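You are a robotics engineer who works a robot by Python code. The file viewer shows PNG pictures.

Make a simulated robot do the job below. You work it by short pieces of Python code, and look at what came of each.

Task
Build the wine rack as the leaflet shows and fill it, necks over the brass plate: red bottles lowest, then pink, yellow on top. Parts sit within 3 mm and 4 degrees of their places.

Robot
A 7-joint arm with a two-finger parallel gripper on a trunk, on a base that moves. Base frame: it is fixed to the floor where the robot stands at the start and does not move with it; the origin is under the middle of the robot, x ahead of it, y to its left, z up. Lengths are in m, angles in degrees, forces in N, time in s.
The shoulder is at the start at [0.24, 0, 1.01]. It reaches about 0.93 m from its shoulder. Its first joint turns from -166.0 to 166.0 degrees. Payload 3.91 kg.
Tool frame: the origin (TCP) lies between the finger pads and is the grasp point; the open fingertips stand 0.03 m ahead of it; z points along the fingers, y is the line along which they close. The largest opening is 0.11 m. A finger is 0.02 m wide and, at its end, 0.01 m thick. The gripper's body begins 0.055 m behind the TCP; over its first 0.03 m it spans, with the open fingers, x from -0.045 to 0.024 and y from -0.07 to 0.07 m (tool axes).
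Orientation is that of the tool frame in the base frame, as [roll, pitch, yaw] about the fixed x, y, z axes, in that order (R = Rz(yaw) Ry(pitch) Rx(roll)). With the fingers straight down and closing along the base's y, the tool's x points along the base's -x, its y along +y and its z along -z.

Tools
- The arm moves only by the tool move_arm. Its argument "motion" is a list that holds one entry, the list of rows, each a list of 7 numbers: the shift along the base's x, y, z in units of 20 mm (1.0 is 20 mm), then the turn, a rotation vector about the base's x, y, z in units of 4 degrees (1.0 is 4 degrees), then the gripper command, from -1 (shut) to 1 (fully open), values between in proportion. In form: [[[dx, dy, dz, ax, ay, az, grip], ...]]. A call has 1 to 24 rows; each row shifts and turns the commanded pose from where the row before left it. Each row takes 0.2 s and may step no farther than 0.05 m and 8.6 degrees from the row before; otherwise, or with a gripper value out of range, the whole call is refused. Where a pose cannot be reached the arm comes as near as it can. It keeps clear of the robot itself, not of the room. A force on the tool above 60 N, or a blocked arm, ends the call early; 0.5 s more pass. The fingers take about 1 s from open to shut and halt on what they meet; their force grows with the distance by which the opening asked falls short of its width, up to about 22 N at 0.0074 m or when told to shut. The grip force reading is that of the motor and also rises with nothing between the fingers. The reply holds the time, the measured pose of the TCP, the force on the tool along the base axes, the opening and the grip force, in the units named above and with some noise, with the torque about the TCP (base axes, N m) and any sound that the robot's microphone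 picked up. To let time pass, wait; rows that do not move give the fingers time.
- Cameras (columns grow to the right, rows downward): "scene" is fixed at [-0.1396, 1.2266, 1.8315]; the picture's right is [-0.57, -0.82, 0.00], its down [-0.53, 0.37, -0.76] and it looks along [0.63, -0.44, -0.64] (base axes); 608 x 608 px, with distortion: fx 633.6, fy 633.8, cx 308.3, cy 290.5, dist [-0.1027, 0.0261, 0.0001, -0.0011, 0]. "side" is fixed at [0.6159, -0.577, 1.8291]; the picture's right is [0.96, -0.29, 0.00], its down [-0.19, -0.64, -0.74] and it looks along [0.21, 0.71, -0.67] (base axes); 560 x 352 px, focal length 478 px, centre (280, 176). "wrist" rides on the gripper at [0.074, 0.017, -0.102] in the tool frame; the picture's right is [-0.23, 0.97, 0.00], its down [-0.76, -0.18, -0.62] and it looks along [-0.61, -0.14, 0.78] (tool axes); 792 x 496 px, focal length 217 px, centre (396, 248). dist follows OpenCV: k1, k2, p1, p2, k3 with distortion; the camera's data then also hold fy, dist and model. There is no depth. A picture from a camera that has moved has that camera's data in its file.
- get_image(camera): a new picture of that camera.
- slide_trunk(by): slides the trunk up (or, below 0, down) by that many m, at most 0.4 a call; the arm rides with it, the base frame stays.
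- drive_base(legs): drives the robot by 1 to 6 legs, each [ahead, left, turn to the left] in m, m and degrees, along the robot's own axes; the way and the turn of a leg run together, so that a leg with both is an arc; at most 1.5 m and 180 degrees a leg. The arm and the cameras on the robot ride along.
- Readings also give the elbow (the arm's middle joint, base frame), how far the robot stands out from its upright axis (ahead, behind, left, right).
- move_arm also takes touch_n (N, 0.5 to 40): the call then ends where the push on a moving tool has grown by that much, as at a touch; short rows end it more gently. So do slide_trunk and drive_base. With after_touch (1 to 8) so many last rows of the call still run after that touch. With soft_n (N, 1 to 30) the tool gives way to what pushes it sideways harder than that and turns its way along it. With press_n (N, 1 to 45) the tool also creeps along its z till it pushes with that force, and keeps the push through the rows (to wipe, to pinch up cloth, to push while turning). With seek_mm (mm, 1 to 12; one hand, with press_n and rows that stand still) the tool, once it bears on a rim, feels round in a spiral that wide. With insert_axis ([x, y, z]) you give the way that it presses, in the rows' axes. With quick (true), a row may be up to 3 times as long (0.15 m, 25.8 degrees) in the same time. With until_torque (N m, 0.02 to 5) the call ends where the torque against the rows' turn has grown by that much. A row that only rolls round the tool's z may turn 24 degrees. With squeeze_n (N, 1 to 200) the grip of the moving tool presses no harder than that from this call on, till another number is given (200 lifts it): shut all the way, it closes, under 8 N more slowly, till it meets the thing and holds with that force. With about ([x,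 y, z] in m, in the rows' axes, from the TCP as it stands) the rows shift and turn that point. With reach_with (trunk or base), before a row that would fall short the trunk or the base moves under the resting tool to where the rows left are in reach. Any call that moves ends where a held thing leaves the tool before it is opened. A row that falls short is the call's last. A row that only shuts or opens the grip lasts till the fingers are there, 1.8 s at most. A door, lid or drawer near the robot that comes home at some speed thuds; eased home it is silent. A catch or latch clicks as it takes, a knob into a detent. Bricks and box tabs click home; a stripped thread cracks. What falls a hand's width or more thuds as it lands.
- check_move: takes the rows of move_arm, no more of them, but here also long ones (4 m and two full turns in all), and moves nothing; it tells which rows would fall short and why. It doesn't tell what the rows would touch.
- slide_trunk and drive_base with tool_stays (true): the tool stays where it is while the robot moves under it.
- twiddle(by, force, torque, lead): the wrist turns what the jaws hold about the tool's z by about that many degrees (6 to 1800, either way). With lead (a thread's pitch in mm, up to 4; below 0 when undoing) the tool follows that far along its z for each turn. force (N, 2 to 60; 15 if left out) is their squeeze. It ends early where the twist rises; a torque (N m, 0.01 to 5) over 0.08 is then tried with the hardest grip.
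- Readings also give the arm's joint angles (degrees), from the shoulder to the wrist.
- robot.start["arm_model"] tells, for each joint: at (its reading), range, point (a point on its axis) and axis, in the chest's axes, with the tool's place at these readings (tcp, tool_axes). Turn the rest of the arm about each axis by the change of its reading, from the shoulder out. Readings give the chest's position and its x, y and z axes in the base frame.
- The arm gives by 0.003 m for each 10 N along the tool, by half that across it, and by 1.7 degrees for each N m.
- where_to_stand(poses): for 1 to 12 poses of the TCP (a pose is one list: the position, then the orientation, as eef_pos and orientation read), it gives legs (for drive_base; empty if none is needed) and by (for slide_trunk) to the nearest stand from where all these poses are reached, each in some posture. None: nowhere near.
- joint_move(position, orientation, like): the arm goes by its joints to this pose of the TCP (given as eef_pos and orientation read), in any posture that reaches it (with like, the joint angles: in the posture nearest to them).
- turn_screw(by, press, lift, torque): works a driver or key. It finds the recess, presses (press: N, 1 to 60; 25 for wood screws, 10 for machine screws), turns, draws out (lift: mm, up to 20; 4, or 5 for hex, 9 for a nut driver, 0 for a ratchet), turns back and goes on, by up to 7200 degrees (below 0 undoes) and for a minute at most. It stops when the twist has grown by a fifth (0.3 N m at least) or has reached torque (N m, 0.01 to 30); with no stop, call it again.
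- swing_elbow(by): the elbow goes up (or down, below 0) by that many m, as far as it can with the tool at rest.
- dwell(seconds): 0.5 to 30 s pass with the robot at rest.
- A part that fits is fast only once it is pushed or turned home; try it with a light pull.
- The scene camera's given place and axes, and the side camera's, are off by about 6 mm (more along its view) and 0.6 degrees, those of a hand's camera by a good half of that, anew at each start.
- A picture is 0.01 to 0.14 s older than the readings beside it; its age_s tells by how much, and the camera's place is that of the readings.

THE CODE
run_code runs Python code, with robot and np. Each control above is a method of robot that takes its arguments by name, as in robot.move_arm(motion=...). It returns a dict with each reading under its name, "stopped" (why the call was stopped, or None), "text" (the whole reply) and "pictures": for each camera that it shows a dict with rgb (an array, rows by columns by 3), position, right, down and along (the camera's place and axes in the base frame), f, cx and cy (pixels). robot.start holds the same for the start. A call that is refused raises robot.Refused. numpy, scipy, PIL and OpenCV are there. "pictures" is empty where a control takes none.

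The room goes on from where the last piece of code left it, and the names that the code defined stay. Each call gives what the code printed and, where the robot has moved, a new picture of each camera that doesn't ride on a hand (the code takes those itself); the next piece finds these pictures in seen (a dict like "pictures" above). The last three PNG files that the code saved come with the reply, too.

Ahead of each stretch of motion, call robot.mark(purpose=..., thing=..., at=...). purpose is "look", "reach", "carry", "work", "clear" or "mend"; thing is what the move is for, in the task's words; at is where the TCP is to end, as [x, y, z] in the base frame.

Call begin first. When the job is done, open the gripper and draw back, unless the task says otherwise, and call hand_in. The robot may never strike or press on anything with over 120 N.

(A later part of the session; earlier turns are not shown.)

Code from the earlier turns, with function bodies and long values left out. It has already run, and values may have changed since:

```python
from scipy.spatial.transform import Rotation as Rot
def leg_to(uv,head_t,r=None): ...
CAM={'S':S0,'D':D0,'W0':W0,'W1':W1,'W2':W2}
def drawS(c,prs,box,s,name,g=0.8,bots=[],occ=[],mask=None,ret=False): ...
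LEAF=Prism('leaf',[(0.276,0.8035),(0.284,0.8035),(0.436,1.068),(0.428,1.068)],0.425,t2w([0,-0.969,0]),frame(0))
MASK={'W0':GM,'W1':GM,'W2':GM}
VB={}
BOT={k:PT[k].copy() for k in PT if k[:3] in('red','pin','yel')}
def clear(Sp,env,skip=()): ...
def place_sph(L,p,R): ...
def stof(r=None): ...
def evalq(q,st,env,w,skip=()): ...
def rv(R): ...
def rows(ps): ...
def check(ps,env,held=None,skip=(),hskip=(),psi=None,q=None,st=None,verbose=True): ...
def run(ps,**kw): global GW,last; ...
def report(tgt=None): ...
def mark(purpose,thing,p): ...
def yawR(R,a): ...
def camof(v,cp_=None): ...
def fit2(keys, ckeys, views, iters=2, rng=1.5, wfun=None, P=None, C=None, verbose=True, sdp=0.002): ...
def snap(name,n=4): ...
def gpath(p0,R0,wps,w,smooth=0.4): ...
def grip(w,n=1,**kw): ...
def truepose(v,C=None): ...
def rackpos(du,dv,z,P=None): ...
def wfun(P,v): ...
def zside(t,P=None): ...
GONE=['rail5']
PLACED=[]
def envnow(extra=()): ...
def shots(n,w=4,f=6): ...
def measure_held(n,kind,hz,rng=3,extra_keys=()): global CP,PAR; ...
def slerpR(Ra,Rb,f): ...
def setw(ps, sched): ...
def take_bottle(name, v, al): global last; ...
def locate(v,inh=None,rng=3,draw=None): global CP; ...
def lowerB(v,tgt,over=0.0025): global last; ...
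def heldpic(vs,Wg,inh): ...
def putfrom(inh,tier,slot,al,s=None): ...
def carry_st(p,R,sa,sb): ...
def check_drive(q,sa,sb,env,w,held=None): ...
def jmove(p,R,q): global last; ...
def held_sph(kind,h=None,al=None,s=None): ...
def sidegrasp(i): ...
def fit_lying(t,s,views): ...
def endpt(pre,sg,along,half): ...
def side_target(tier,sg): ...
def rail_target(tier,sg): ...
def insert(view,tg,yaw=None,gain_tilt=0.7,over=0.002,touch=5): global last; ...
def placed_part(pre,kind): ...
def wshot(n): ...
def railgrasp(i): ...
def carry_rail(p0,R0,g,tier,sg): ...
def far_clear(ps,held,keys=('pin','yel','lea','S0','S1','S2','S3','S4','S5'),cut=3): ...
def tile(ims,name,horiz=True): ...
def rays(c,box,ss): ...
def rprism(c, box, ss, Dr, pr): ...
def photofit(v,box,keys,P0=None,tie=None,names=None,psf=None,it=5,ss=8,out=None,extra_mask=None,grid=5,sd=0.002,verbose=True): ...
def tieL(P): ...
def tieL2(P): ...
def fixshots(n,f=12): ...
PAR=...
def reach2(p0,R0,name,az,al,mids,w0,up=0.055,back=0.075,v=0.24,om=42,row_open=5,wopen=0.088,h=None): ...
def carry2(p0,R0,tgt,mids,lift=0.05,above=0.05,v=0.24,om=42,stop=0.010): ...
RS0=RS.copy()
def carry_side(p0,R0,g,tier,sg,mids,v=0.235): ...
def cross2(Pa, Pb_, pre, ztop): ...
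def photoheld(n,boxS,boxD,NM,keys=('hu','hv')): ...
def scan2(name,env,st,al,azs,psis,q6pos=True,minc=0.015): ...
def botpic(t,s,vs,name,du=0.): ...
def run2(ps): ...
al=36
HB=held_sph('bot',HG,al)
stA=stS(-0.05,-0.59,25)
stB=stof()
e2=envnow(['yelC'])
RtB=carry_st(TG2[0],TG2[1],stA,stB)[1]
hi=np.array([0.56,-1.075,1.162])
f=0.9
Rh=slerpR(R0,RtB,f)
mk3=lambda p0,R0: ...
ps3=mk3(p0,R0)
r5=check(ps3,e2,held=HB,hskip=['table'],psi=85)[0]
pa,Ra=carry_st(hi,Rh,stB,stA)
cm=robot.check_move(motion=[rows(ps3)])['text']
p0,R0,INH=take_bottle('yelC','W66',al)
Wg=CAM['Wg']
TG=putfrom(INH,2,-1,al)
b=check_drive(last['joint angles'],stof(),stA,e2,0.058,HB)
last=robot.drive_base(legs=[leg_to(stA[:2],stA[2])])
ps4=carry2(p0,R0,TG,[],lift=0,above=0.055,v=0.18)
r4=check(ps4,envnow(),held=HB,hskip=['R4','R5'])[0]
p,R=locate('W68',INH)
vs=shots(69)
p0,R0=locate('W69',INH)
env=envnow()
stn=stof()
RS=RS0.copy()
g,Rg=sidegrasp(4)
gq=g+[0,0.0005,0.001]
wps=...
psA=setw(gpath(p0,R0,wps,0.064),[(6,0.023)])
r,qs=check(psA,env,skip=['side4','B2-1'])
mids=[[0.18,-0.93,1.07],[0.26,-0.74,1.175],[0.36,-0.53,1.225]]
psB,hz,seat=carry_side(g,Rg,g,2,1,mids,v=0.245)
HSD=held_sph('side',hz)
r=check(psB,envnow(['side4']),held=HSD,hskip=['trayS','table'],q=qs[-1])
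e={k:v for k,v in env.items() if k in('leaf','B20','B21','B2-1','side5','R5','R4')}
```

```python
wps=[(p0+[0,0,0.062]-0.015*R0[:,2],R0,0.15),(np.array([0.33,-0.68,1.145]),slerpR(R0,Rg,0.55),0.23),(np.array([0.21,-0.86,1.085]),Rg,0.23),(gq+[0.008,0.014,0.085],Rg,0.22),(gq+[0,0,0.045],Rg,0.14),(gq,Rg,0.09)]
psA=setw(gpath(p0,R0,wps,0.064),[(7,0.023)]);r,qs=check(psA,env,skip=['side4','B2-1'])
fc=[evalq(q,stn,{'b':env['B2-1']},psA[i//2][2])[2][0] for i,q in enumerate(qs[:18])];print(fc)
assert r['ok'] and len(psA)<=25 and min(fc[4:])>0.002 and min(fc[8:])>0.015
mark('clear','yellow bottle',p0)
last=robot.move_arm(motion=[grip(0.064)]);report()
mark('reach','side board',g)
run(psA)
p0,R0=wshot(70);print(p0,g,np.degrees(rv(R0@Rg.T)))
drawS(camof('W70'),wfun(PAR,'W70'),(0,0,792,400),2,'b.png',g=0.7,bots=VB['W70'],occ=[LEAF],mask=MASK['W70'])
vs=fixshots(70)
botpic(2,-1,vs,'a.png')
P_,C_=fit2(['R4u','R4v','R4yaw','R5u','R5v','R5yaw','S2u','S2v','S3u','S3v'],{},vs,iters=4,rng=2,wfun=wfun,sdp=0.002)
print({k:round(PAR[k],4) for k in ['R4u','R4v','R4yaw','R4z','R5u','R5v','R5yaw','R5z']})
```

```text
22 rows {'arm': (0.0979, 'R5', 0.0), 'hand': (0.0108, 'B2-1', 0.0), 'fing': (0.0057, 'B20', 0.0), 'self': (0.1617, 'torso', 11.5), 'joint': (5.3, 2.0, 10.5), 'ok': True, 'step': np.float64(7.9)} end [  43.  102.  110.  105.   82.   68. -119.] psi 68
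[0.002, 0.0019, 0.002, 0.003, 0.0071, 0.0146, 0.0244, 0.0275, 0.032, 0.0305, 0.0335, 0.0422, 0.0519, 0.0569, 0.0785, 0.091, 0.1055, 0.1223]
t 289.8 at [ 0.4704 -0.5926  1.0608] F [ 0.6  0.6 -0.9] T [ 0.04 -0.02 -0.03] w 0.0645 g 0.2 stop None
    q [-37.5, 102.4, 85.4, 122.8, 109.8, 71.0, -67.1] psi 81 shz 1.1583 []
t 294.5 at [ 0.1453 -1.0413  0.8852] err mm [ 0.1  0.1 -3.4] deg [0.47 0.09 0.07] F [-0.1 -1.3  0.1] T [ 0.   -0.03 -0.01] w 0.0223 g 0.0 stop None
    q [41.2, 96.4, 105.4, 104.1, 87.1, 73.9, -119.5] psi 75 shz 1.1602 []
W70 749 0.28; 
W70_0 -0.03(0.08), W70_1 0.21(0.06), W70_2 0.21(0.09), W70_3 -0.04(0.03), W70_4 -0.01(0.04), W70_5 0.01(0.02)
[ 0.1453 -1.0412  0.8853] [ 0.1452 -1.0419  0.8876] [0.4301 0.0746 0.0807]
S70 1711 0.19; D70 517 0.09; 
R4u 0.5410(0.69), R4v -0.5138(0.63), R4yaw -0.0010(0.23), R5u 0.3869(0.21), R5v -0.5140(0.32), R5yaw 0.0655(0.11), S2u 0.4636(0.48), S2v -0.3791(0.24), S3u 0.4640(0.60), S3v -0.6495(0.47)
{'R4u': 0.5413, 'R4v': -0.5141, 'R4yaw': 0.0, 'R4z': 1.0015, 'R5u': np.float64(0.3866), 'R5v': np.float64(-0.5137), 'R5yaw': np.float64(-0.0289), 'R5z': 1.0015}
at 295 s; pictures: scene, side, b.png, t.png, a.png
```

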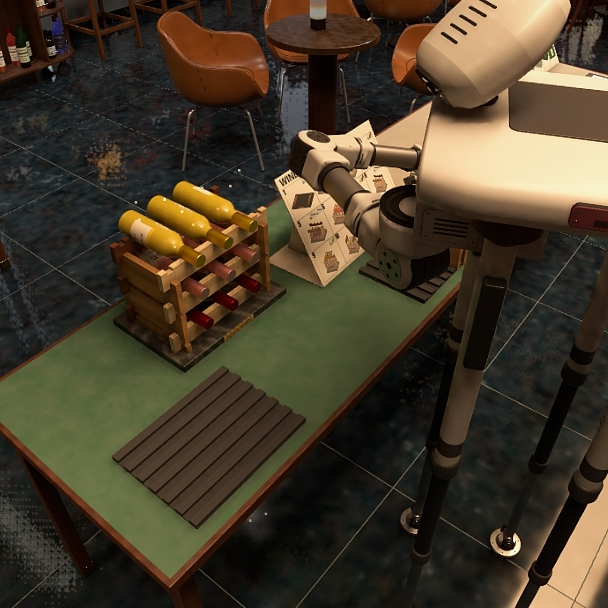

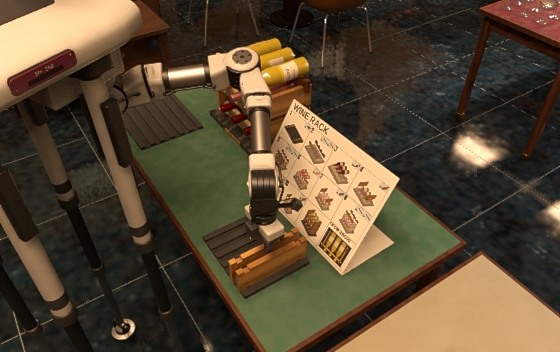

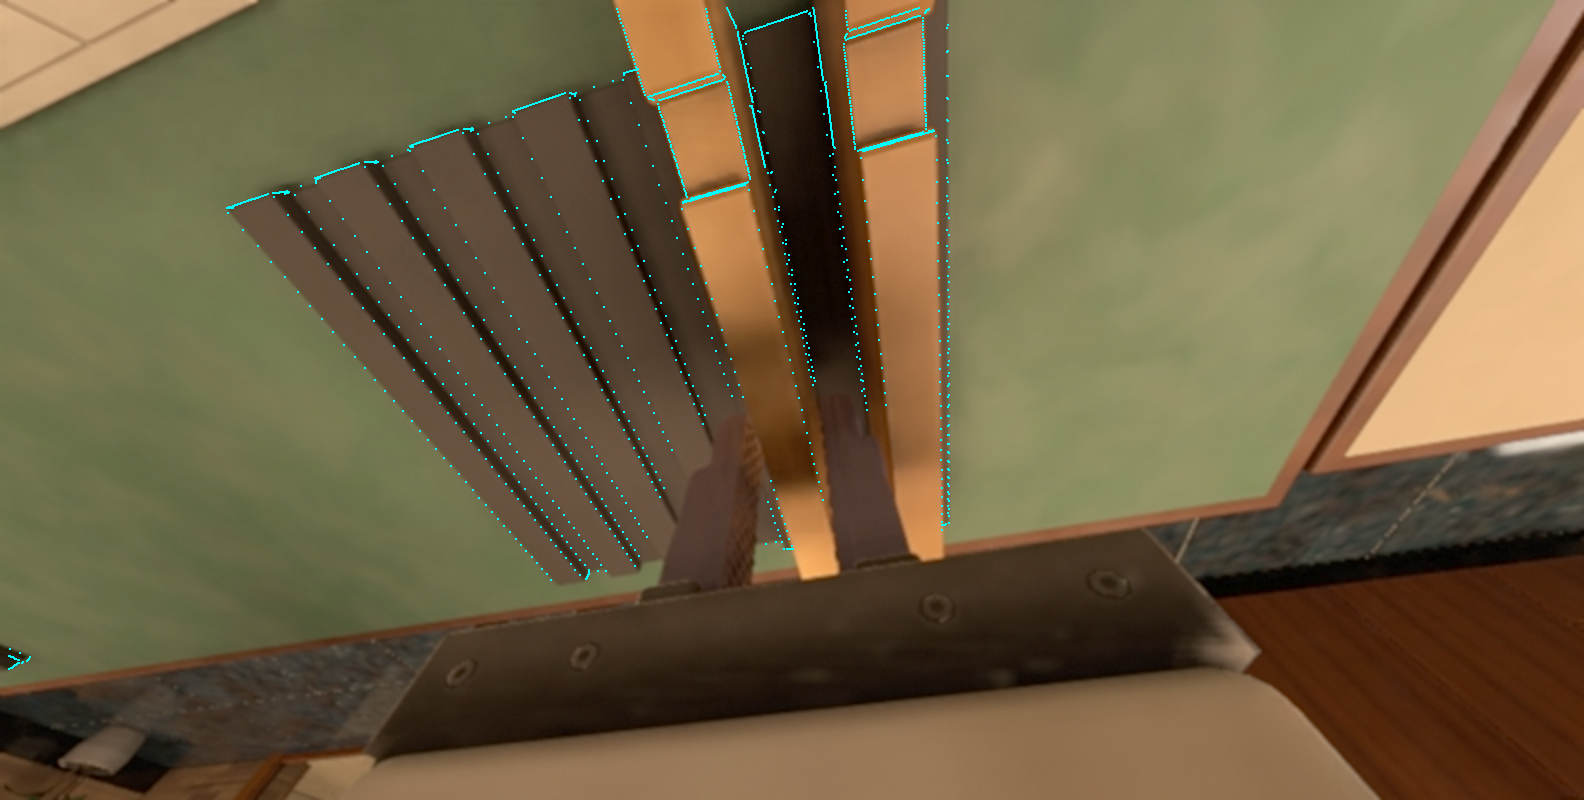

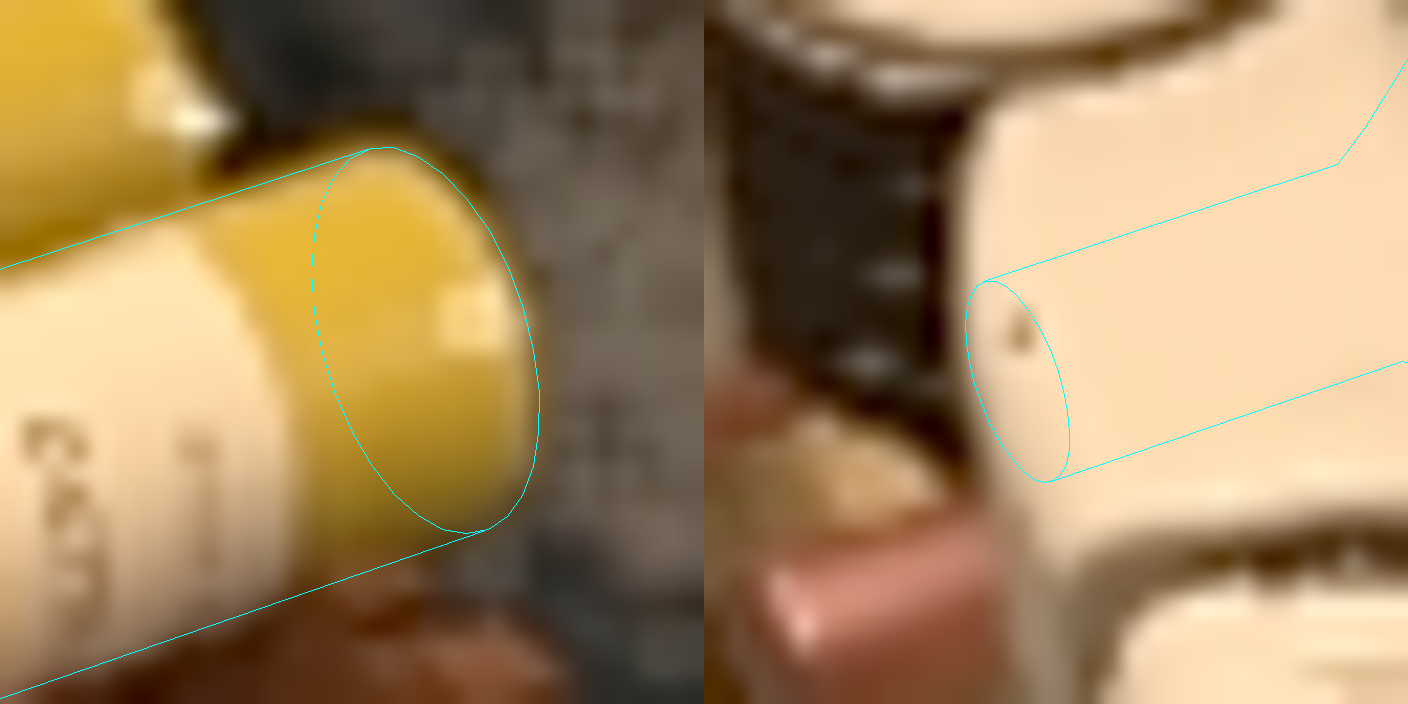

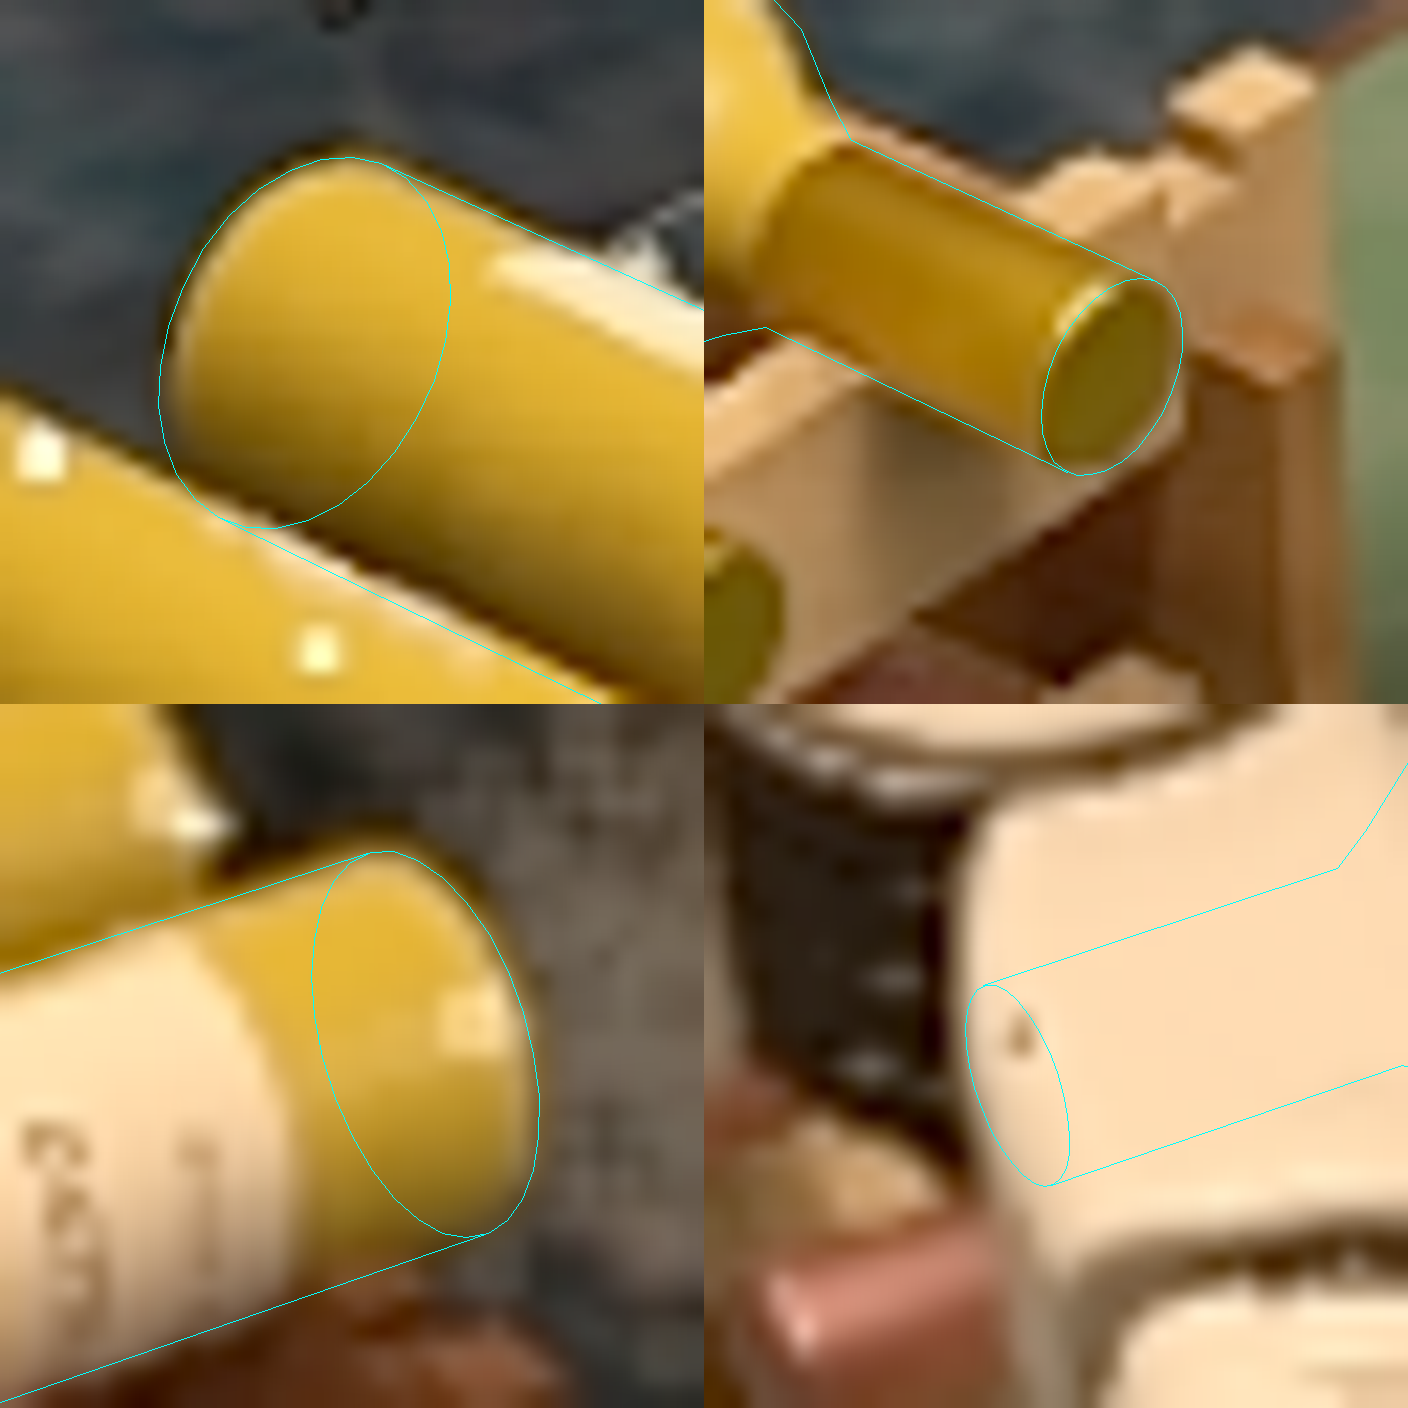

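```python
def carry_side(p0,R0,g,tier,sg,mids,v=0.235):
    hz=p0[2]-PAR['zm'];seat=rackpos(p0[0]-g[0]+0.0004,0.135*sg,zside(tier)+hz);e_=rv(R0@yawR(RS,PAR['syaw']).T)
    Rk=Rot.from_rotvec([0,e_[1],0]).as_matrix()@yawR(RS,0.03);pre=seat+[0,0,0.019]
    wps=[(p0+[0,0,0.06],R0,0.16)]+[(m,Rk,v) for m in mids]+[(pre+[-0.008,-0.003*sg,0.06],Rk,v),(pre+[0,0,0.022],Rk,0.15),(pre,Rk,0.08)]
    return gpath(p0,R0,wps,0.0),hz,seat
PAR.update(R4u=0.5411,R4v=-0.5140,R4yaw=0.0,R5u=0.3868,R5v=-0.5139,R5yaw=0.03)
mids=[[0.18,-0.93,1.065],[0.255,-0.74,1.17],[0.36,-0.53,1.213]]
psB,hz,seat=carry_side(p0,R0,g,2,1,mids,v=0.247);HSD=held_sph('side',hz);GONE.append('side4');env=envnow()
r=check(psB,env,held=HSD,hskip=['trayS','table'])[0];print(seat,hz)
e={k:v for k,v in env.items() if k in('leaf','B20','B21','B2-1','side5','R5','R4')};cl=[clear(place_sph(HSD,a[0],a[1]),e) for a in psB];print(cl)
cm=robot.check_move(motion=[rows(psB)[:24]])['text'];print(cm)
assert r['ok'] and len(psB)<=25 and r['held'][0]>0.002 and min(c[0] for c in cl[4:-4])>0.028 and 'every row' in cm
mark('reach','side board',p0)
last=robot.move_arm(motion=[grip(0)]);report()
mark('carry','side board',seat)
run(psB)
vs=measure_held(71,'side',hz)
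tg,yaw=side_target(2,1)
drawS(camof('S71'),wfun(PAR,'S71'),(80,150,280,350),5,'a.png',g=0.7,bots=VB['S71'],occ=[LEAF],mask=MASK['S71'])
drawS(camof('W71'),wfun(PAR,'W71'),(100,0,792,340),2.2,'b.png',g=0.7,bots=VB['W71'],occ=[LEAF],mask=MASK['W71'])
```

```text
24 rows {'arm': (0.0876, 'R5', 0.0), 'hand': (0.0578, 'side5', 0.0), 'fing': (0.0077, 'side5', 0.0), 'self': (0.1598, 'torso', 8.5), 'joint': (2.9, 6.0, 15.0), 'held': (0.0064, 'R4', 24.0), 'heldself': (0.131, '', 20.0), 'ok': True, 'step': np.float64(9.3)} end [-41. 100.  75.  84.  81. 106. -22.] psi 94
[ 0.4638 -0.3789  1.1101] 0.08063461858897991
[(0.0219, 'side5'), (0.0219, 'side5'), (0.0222, 'side5'), (0.0313, 'side5'), (0.0613, 'side5'), (0.0771, 'leaf'), (0.0839, 'leaf'), (0.0857, 'leaf'), (0.0828, 'leaf'), (0.0791, 'leaf'), (0.0755, 'leaf'), (0.0707, 'leaf'), (0.0632, 'R5'), (0.0567, 'R5'), (0.0454, 'B2-1'), (0.0411, 'B2-1'), (0.0541, 'B20'), (0.0486, 'B20'), (0.0497, 'B21'), (0.0367, 'B21'), (0.0371, 'B21'), (0.0323, 'B21'), (0.0216, 'R4'), (0.0099, 'R4'), (0.0064, 'R4')]
every row is in reach
t 295.3 at [ 0.1455 -1.0412  0.8852] F [-0.2  0.2 -0.2] T [-0.   -0.01  0.02] w 0.0138 g 22.2 stop None
    q [41.2, 96.4, 105.4, 104.2, 87.1, 73.9, -119.5] psi 75 shz 1.1602 []
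t 300.6 at [ 0.464  -0.3774  1.1291] err mm [ 0.2  1.4 -0. ] deg [-0.37 -0.12  0.22] F [-0.2 -0.1 -0.4] T [0.02 0.02 0.02] w 0.0138 g 21.8 stop None
    q [-41.6, 104.9, 80.3, 84.0, 75.6, 100.7, -20.5] psi 87 shz 1.1597 []
W71 955 0.15; S71 1332 0.21; D71 995 0.11; 
hu 0.4635(0.25), hv -0.3782(0.20), hz 1.0489(0.33), hyaw 0.1603(0.09), huA -0.5206(0.09), hvA 0.3417(0.18)
W71_0 0.24(0.15), W71_1 -0.22(0.14), W71_2 0.01(0.17), W71_3 0.03(0.02), W71_4 0.02(0.03), W71_5 -0.05(0.02)
target [ 0.4637 -0.3789] 0.029245840906827376 nominal [ 0.4632 -0.3789  1.0295]
at 301 s; pictures: scene, side, a.png, b.png
```

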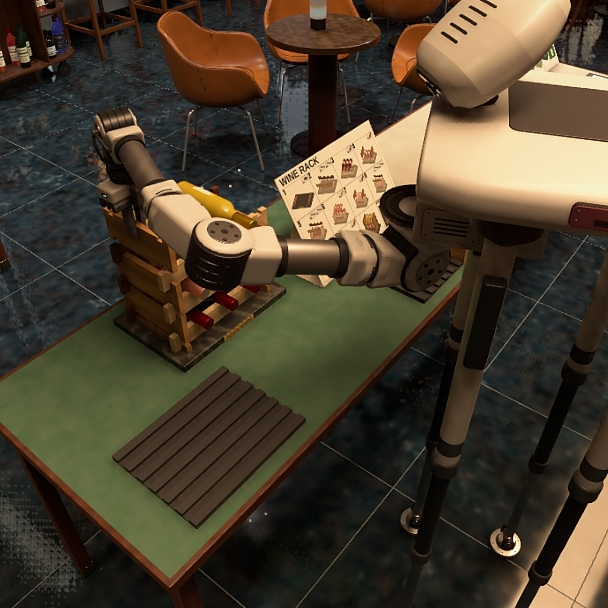

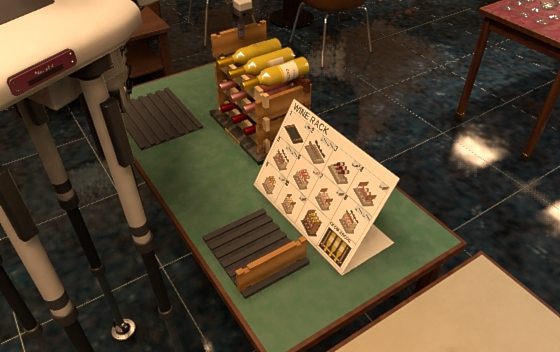

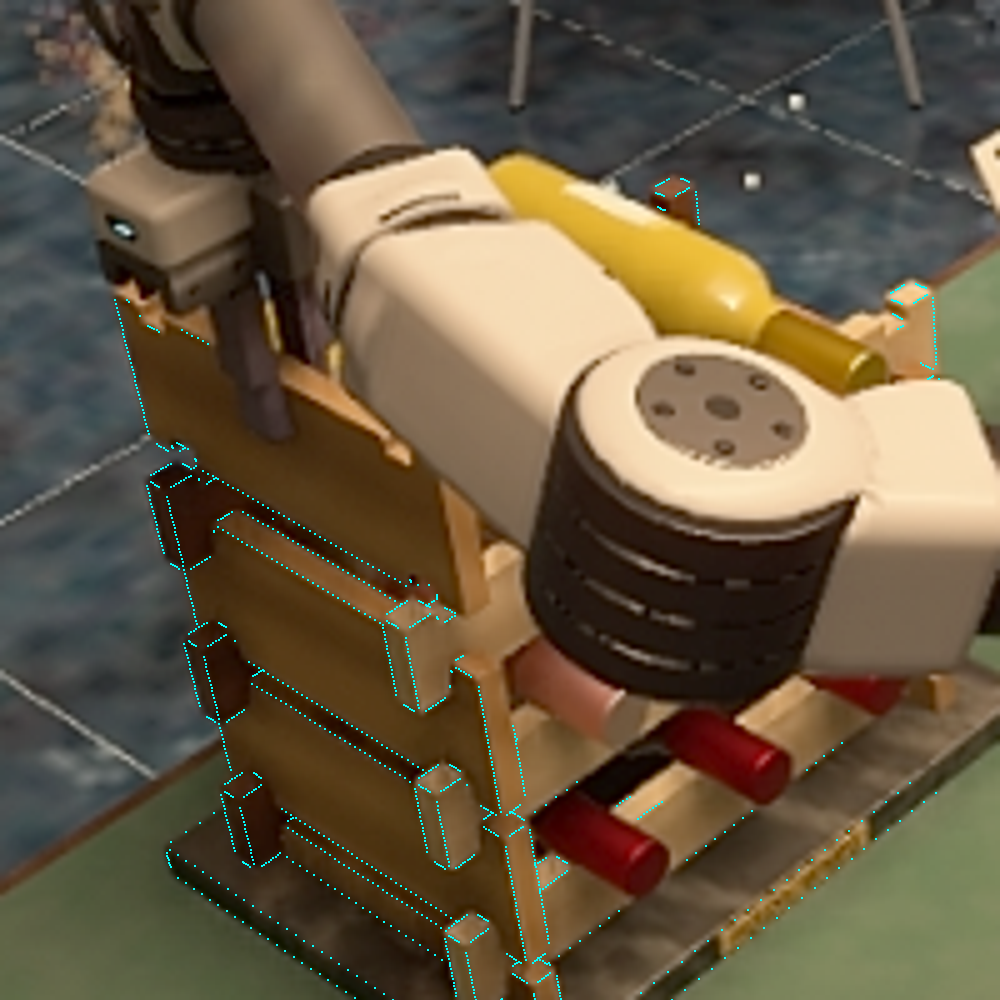

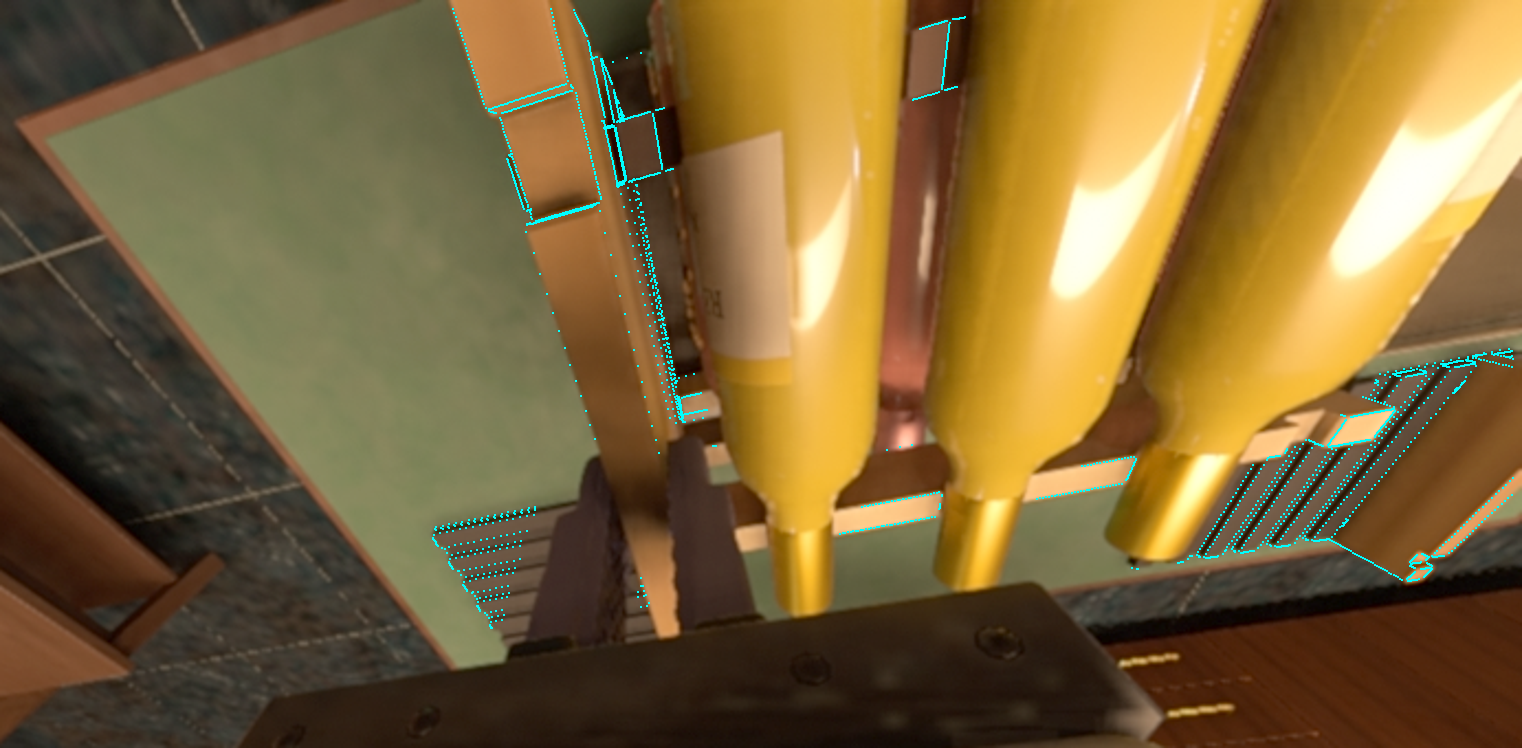

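```python
tg=np.array([0.4638,-0.3789,zside(2)])
mark('carry','side board',tg+[0,0,hz])
insert('W71',tg,0.0)
vs=measure_held(72,'side',hz);print(zside(2))
```

```text
shift [ -0.0287  -1.1868 -19.3976] turn [ 0.3645 -0.2392 -0.1603]
t 302.1 at [ 0.4632 -0.3793  1.109 ] err mm [-1.  -0.6 -0.8] deg [ 0.06  0.14 -0.19] F [1.5 0.6 2.9] T [0.04 0.26 0.02] w 0.0138 g 21.5 stop None
    q [-42.1, 103.5, 81.5, 85.9, 77.0, 99.1, -20.9] psi 87 shz 1.1598 []
W72 759 0.16; S72 1264 0.21; D72 987 0.11; 
hu 0.4632(0.28), hv -0.3793(0.28), hz 1.0291(0.37), hyaw -0.1160(0.11), huA -0.2097(0.16), hvA 0.3011(0.21)
W72_0 0.67(0.14), W72_1 0.31(0.14), W72_2 0.71(0.15), W72_3 -0.07(0.02), W72_4 0.01(0.03), W72_5 -0.06(0.02)
1.0295000000000003
at 302 s; pictures: scene, side
```

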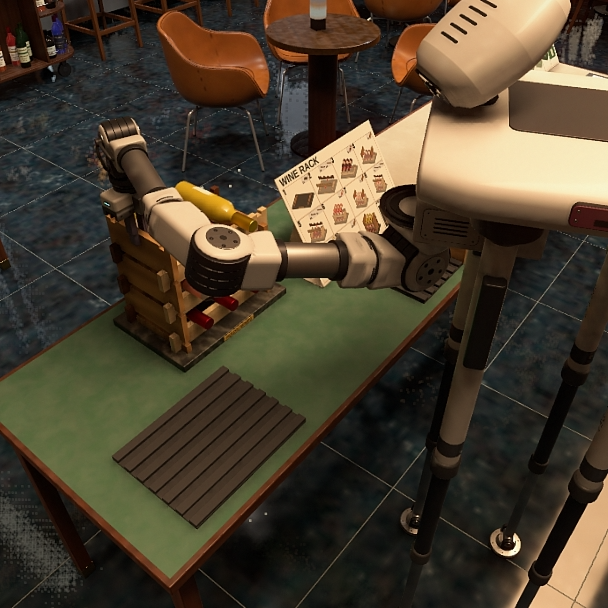

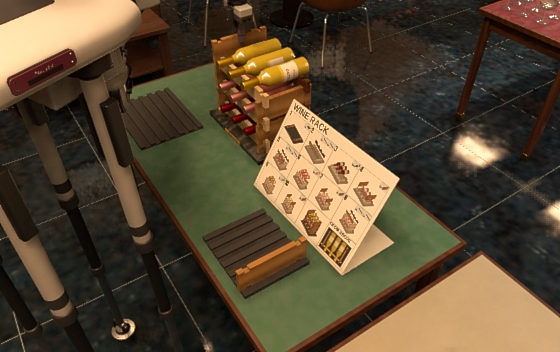

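```python
placed_part('S4','side');PAR['S4z']=zside(2);NS=5
p0,R0=truepose('W72');env=envnow();stn=stof()
g,Rg=sidegrasp(5);gq=g+[0,0.0003,0.002]
wps=[(p0+[0,0,0.048],R0,0.15),(np.array([0.35,-0.54,1.17]),Rg,0.247),(np.array([0.245,-0.76,1.15]),Rg,0.247),(np.array([0.18,-0.96,1.075]),Rg,0.247),(gq+[0.004,0.012,0.08],Rg,0.24),(gq+[0,0,0.04],Rg,0.16),(gq,Rg,0.1)]
psA=gpath(p0,R0,wps,0.023);r,qs=check(psA,env,skip=['side5','S4'])
for psi in(75,85,95): print(psi,check(psA,env,psi=psi,verbose=False)[0]['arm'])
e={k:v for k,v in env.items() if k in('leaf','leafback','B20','B21','B2-1','S4')};r2=check(psA[4:],e,verbose=False,q=qs[8])[0];print(r2)
```

```text
24 rows {'arm': (0.1295, 'R5', 24.0), 'hand': (0.0575, 'S4', 0.0), 'fing': (0.0161, 'B21', 0.0), 'self': (0.1586, 'torso', 6.0), 'joint': (3.0, 2.0, 12.0), 'ok': True, 'step': np.float64(9.4)} end [  48.  103.  112.   97.   79.   67. -116.] psi 66
75 (0.1029, 'R5', 24.0)
85 (0.079, 'R5', 24.0)
95 (0.0564, 'B2-1', 16.5)
{'arm': (0.145, 'leaf', 20.0), 'hand': (0.1099, 'S4', 0.0), 'fing': (0.0385, 'S4', 0.0), 'self': (0.1586, 'torso', 2.0), 'joint': (np.float64(3.0), 2, 8.0), 'ok': True, 'step': np.float64(9.4)}
at 302 s; pictures: none, as the robot has not moved
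```

```python
cm=robot.check_move(motion=[rows(psA)])['text'];print(cm);assert 'every row' in cm
mark('clear','side board',p0)
last=robot.move_arm(motion=[grip(0.023)]);report()
mark('reach','side board',g)
run(psA)
p0,R0=wshot(73);print(p0,g,np.degrees(rv(R0@Rg.T)))
drawS(camof('W73'),wfun(PAR,'W73'),(0,0,792,400),2,'b.png',g=0.7,bots=VB['W73'],occ=[LEAF],mask=MASK['W73'])
vs=fixshots(73)
P_,C_=fit2(['S4u','S4v','S4z','S4yaw','S4vA','R4u','R4v','R5u','R5v','R5yaw'],{},vs,iters=4,rng=2,wfun=wfun,sdp=0.002)
mids=[[0.175,-0.96,1.05],[0.245,-0.77,1.16],[0.345,-0.665,1.195]]
psB,hz,seat=carry_side(p0,R0,g,2,-1,mids,v=0.24);HSD=held_sph('side',hz);e2=envnow(['side5'])
r=check(psB,e2,held=HSD,hskip=['trayS','table'])[0];print(seat,hz)
e={k:v for k,v in e2.items() if k in('leaf','B20','B21','B2-1','R5','R4')};cl=[clear(place_sph(HSD,a[0],a[1]),e) for a in psB];print(cl)
```

```text
every row is in reach
t 303.7 at [ 0.4632 -0.3794  1.1088] F [-0.3 -0.5  0. ] T [0.01 0.02 0.01] w 0.0226 g 0.2 stop None
    q [-42.0, 103.6, 81.6, 85.8, 76.9, 99.2, -20.9] psi 87 shz 1.1597 []
t 309.0 at [ 0.1461 -1.0761  0.8873] err mm [ 0.8  1.5 -2.3] deg [ 0.22 -0.16  0.09] F [0.9 0.2 0.1] T [-0.05  0.   -0.04] w 0.0226 g 0.1 stop None
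    q [46.0, 94.8, 104.4, 97.1, 87.0, 75.5, -117.6] psi 77 shz 1.1619 []
W73 738 0.31; 
W73_0 -0.47(0.09), W73_1 -0.69(0.07), W73_2 0.26(0.19), W73_3 -0.03(0.03), W73_4 0.03(0.04), W73_5 0.04(0.03)
[ 0.1456 -1.0769  0.8875] [ 0.1453 -1.0779  0.8876] [ 0.1962 -0.1318  0.1335]
S73 1788 0.19; D73 522 0.09; 
S4u 0.4634(0.45), S4v -0.3790(0.23), S4z 1.0297(0.23), S4yaw -0.1443(0.16), S4vA -0.0024(0.16), R4u 0.5410(0.94), R4v -0.5136(0.84), R5u 0.3870(0.22), R5v -0.5140(0.36), R5yaw 0.0488(0.12)
21 rows {'arm': (0.0912, 'S4', 21.0), 'hand': (0.1051, 'B2-1', 21.0), 'fing': (0.036, 'B2-1', 21.0), 'self': (0.1633, 'torso', 9.5), 'joint': (4.6, 6.0, 15.5), 'held': (0.0063, 'R5', 21.0), 'heldself': (0.148, '', 17.0), 'ok': True, 'step': np.float64(7.9)} end [-16.  99.  73.  94.  79. 106. -56.] psi 95
[ 0.4645 -0.6489  1.1123] 0.08284717307096634
[(0.0353, 'leaf'), (0.0371, 'leaf'), (0.0477, 'leaf'), (0.0605, 'leaf'), (0.0692, 'leaf'), (0.0758, 'leaf'), (0.0815, 'leaf'), (0.0831, 'leaf'), (0.0813, 'leaf'), (0.0792, 'leaf'), (0.0771, 'leaf'), (0.0732, 'leaf'), (0.0608, 'leaf'), (0.0526, 'leaf'), (0.0592, 'R5'), (0.0614, 'R5'), (0.0547, 'B2-1'), (0.0463, 'B2-1'), (0.0329, 'B2-1'), (0.0215, 'R5'), (0.0098, 'R5'), (0.0063, 'R5')]
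at 309 s; pictures: scene, side, b.png
```

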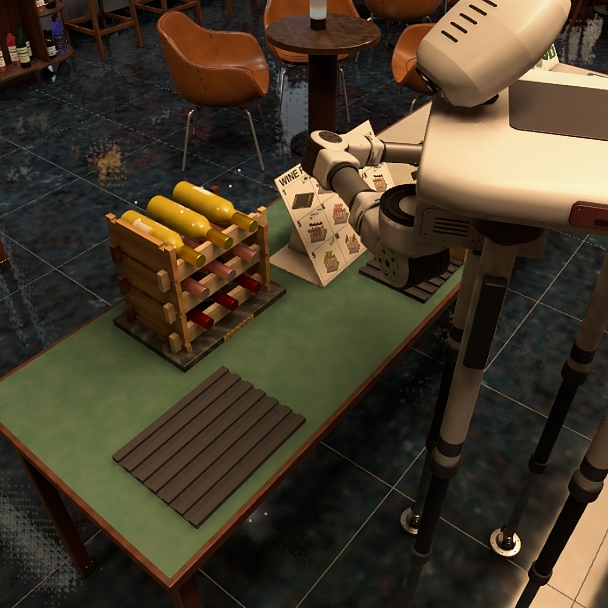

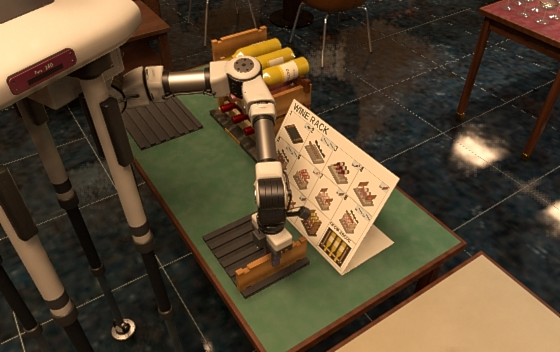

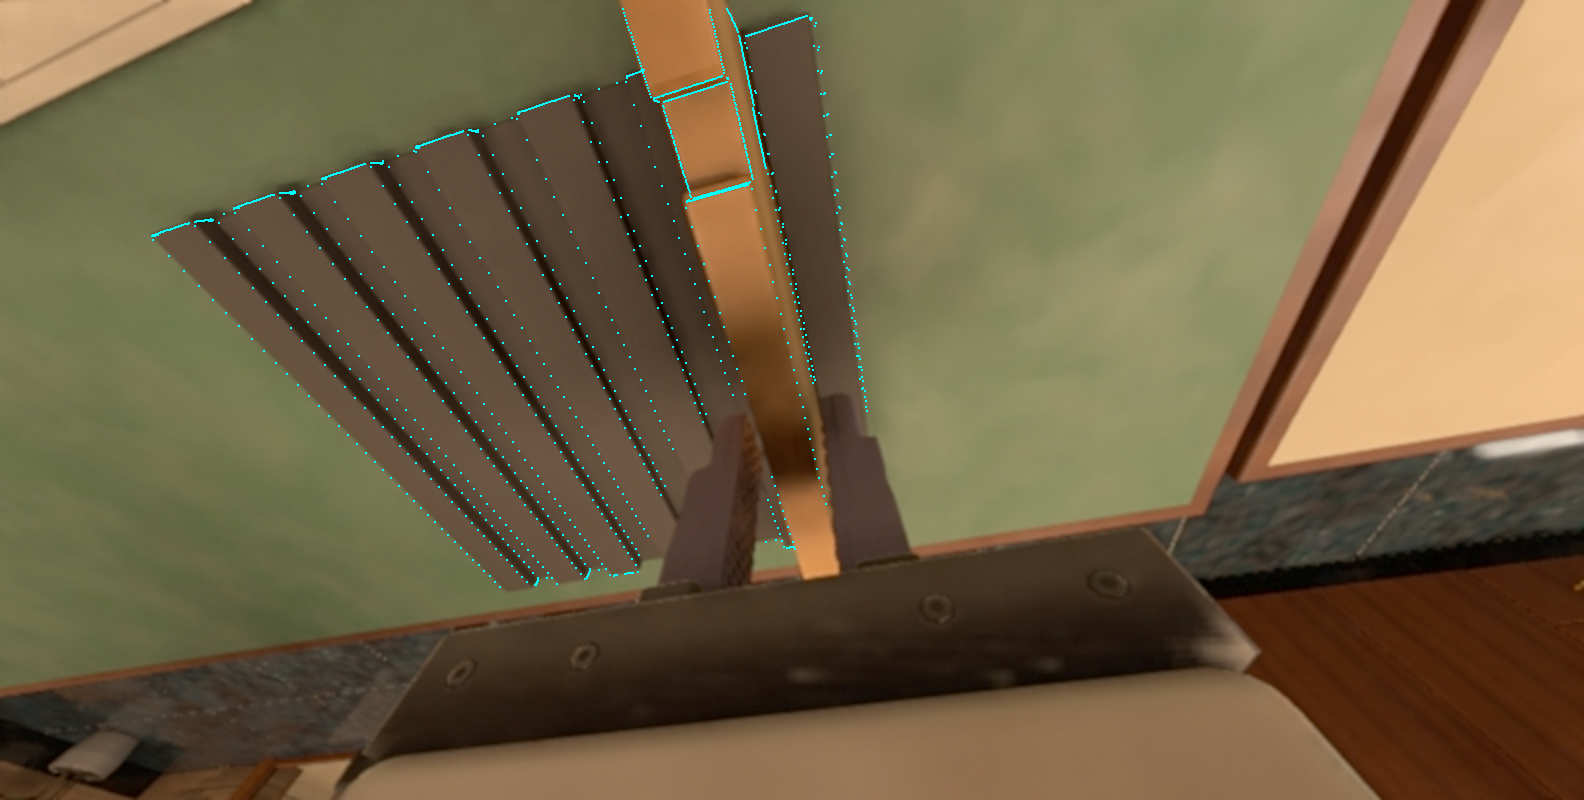

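```python
PAR.update(S4u=0.4633,S4v=-0.3791,S4yaw=-0.13,R5u=0.3869,R5v=-0.514)
cm=robot.check_move(motion=[rows(psB)])['text'];print(cm);assert 'every row' in cm
GONE.append('side5')
mark('reach','side board',p0)
last=robot.move_arm(motion=[grip(0)]);report()
mark('carry','side board',seat)
run(psB)
vs=measure_held(74,'side',hz)
tg,yaw=side_target(2,-1)
drawS(camof('D74'),wfun(PAR,'D74'),(200,10,340,150),7,'a.png',g=0.7,bots=VB['D74'],occ=[LEAF],mask=MASK['D74'])
drawS(camof('W74'),wfun(PAR,'W74'),(0,0,700,340),2.2,'b.png',g=0.7,bots=VB['W74'],occ=[LEAF],mask=MASK['W74'])
```

```text
every row is in reach
t 309.5 at [ 0.1462 -1.0761  0.887 ] F [-0.4 -0.4  0.1] T [-0.03 -0.01  0.03] w 0.0138 g 22.2 stop None
    q [46.0, 94.8, 104.4, 97.1, 87.1, 75.5, -117.6] psi 77 shz 1.1619 []
t 314.2 at [ 0.4639 -0.6477  1.1311] err mm [-0.6  1.2 -0.2] deg [ 0.11 -0.05 -0.15] F [ 0.6 -0.1 -1.6] T [-0.02 -0.01 -0.02] w 0.0137 g 21.8 stop None
    q [-17.5, 104.6, 77.6, 93.4, 74.6, 101.1, -54.1] psi 88 shz 1.1601 []
W74 1177 0.18; S74 1637 0.20; D74 1115 0.13; 
hu 0.4636(0.22), hv -0.6474(0.17), hz 1.0489(0.27), hyaw -0.2162(0.08), huA -0.0207(0.09), hvA 0.1344(0.16)
W74_0 0.06(0.17), W74_1 0.18(0.16), W74_2 0.76(0.11), W74_3 -0.00(0.02), W74_4 -0.02(0.03), W74_5 -0.01(0.02)
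target [ 0.464 -0.649] 0.05150701653364177 nominal [ 0.4639 -0.6489  1.0295]
at 314 s; pictures: scene, side, a.png, b.png
```

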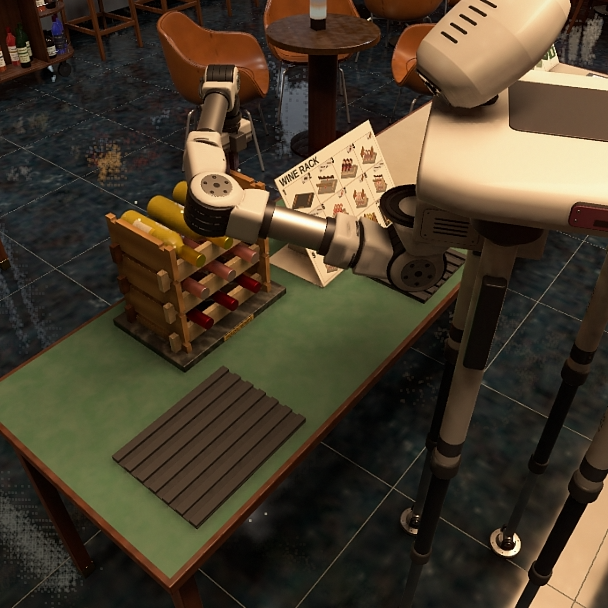

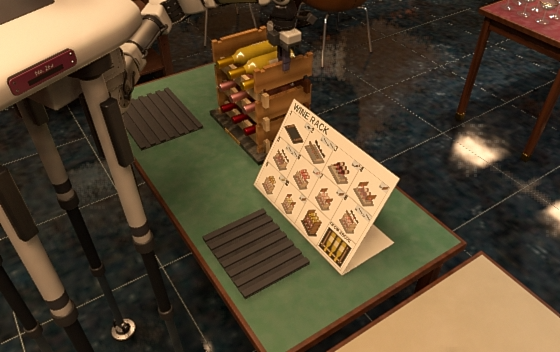

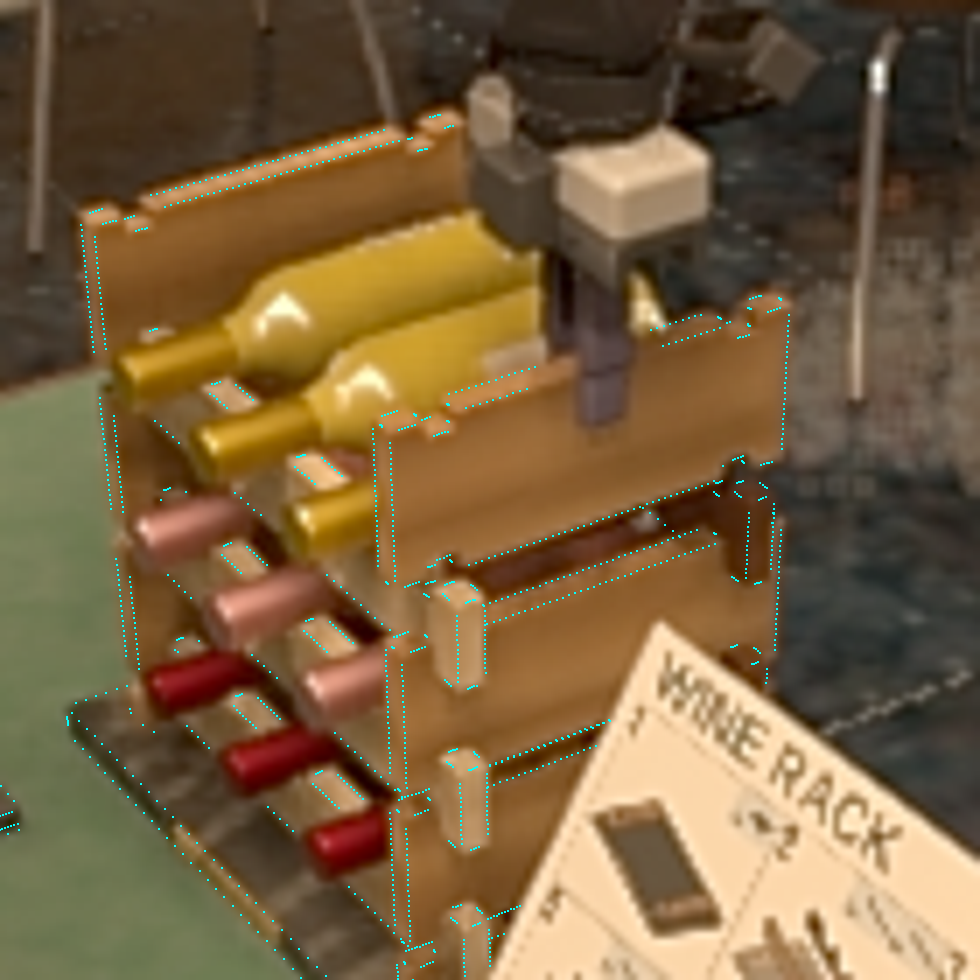

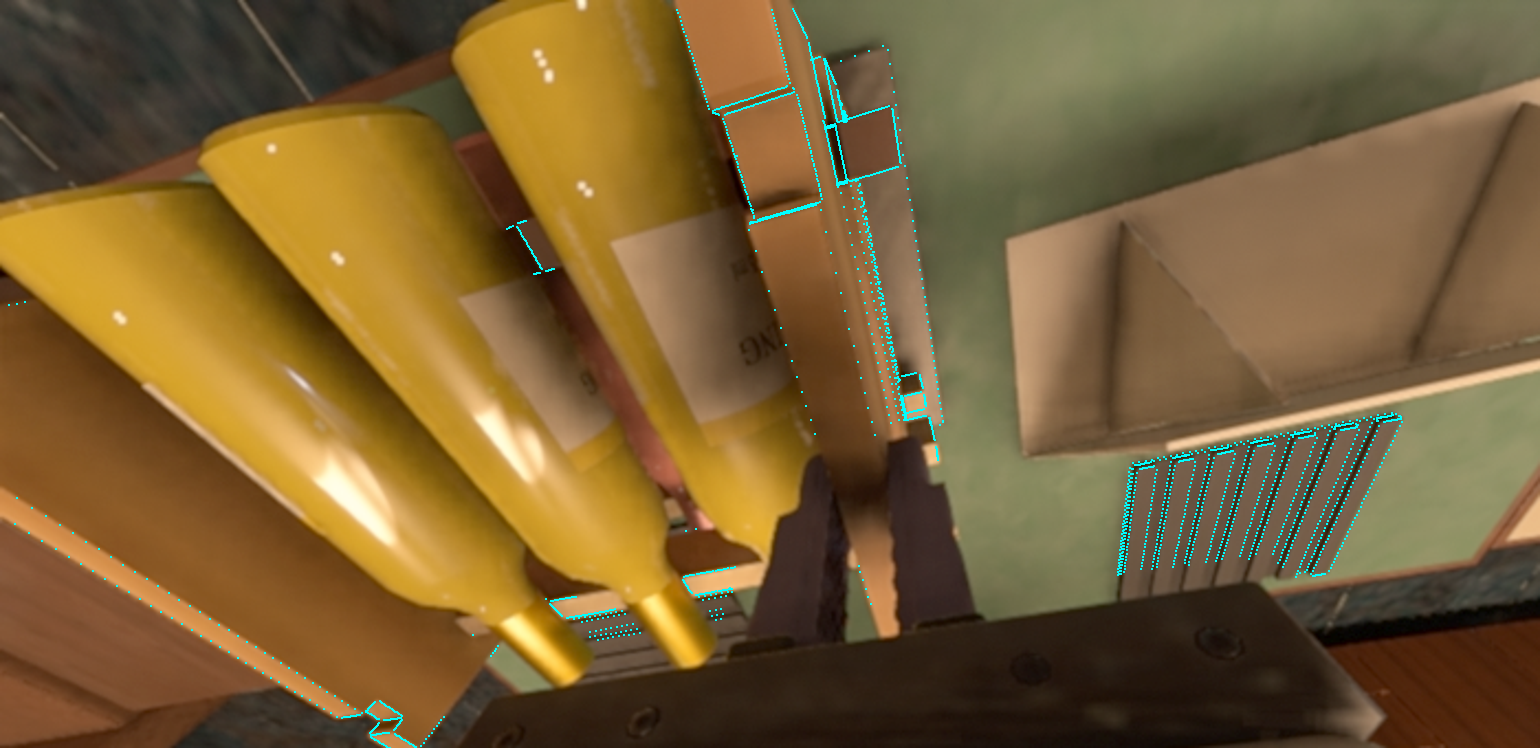

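```python
tg=np.array([0.4641,-0.6489,zside(2)])
mark('carry','side board',tg+[0,0,hz])
insert('W74',tg,0.02)
vs=measure_held(75,'side',hz);print(zside(2))
```

```text
shift [  0.349   -1.5345 -19.4374] turn [ 0.0145 -0.0941  0.2362]
t 315.7 at [ 0.4652 -0.6502  1.1193] err mm [ 0.8 -1.1  6.9] deg [ 0.13 -0.05  0.02] F [-1.3  0.7 -1.9] T [0.07 0.03 0.03] w 0.0137 g 22.1 stop stopped in row 5: the force on the tool changed by as much as was asked; the commanded pose now lies on the row's line, as far along as the tool got
    q [-17.3, 103.9, 78.7, 94.2, 75.5, 100.0, -54.8] psi 87 shz 1.1601 []
W75 1064 0.18; S75 1639 0.21; D75 1093 0.12; 
hu 0.4646(0.23), hv -0.6494(0.23), hz 1.0364(0.30), hyaw -0.0011(0.09), huA 0.1583(0.12), hvA -0.0565(0.17)
W75_0 -0.52(0.16), W75_1 0.20(0.16), W75_2 0.19(0.11), W75_3 -0.01(0.02), W75_4 0.00(0.03), W75_5 -0.05(0.02)
1.0295000000000003
at 316 s; pictures: scene, side
```

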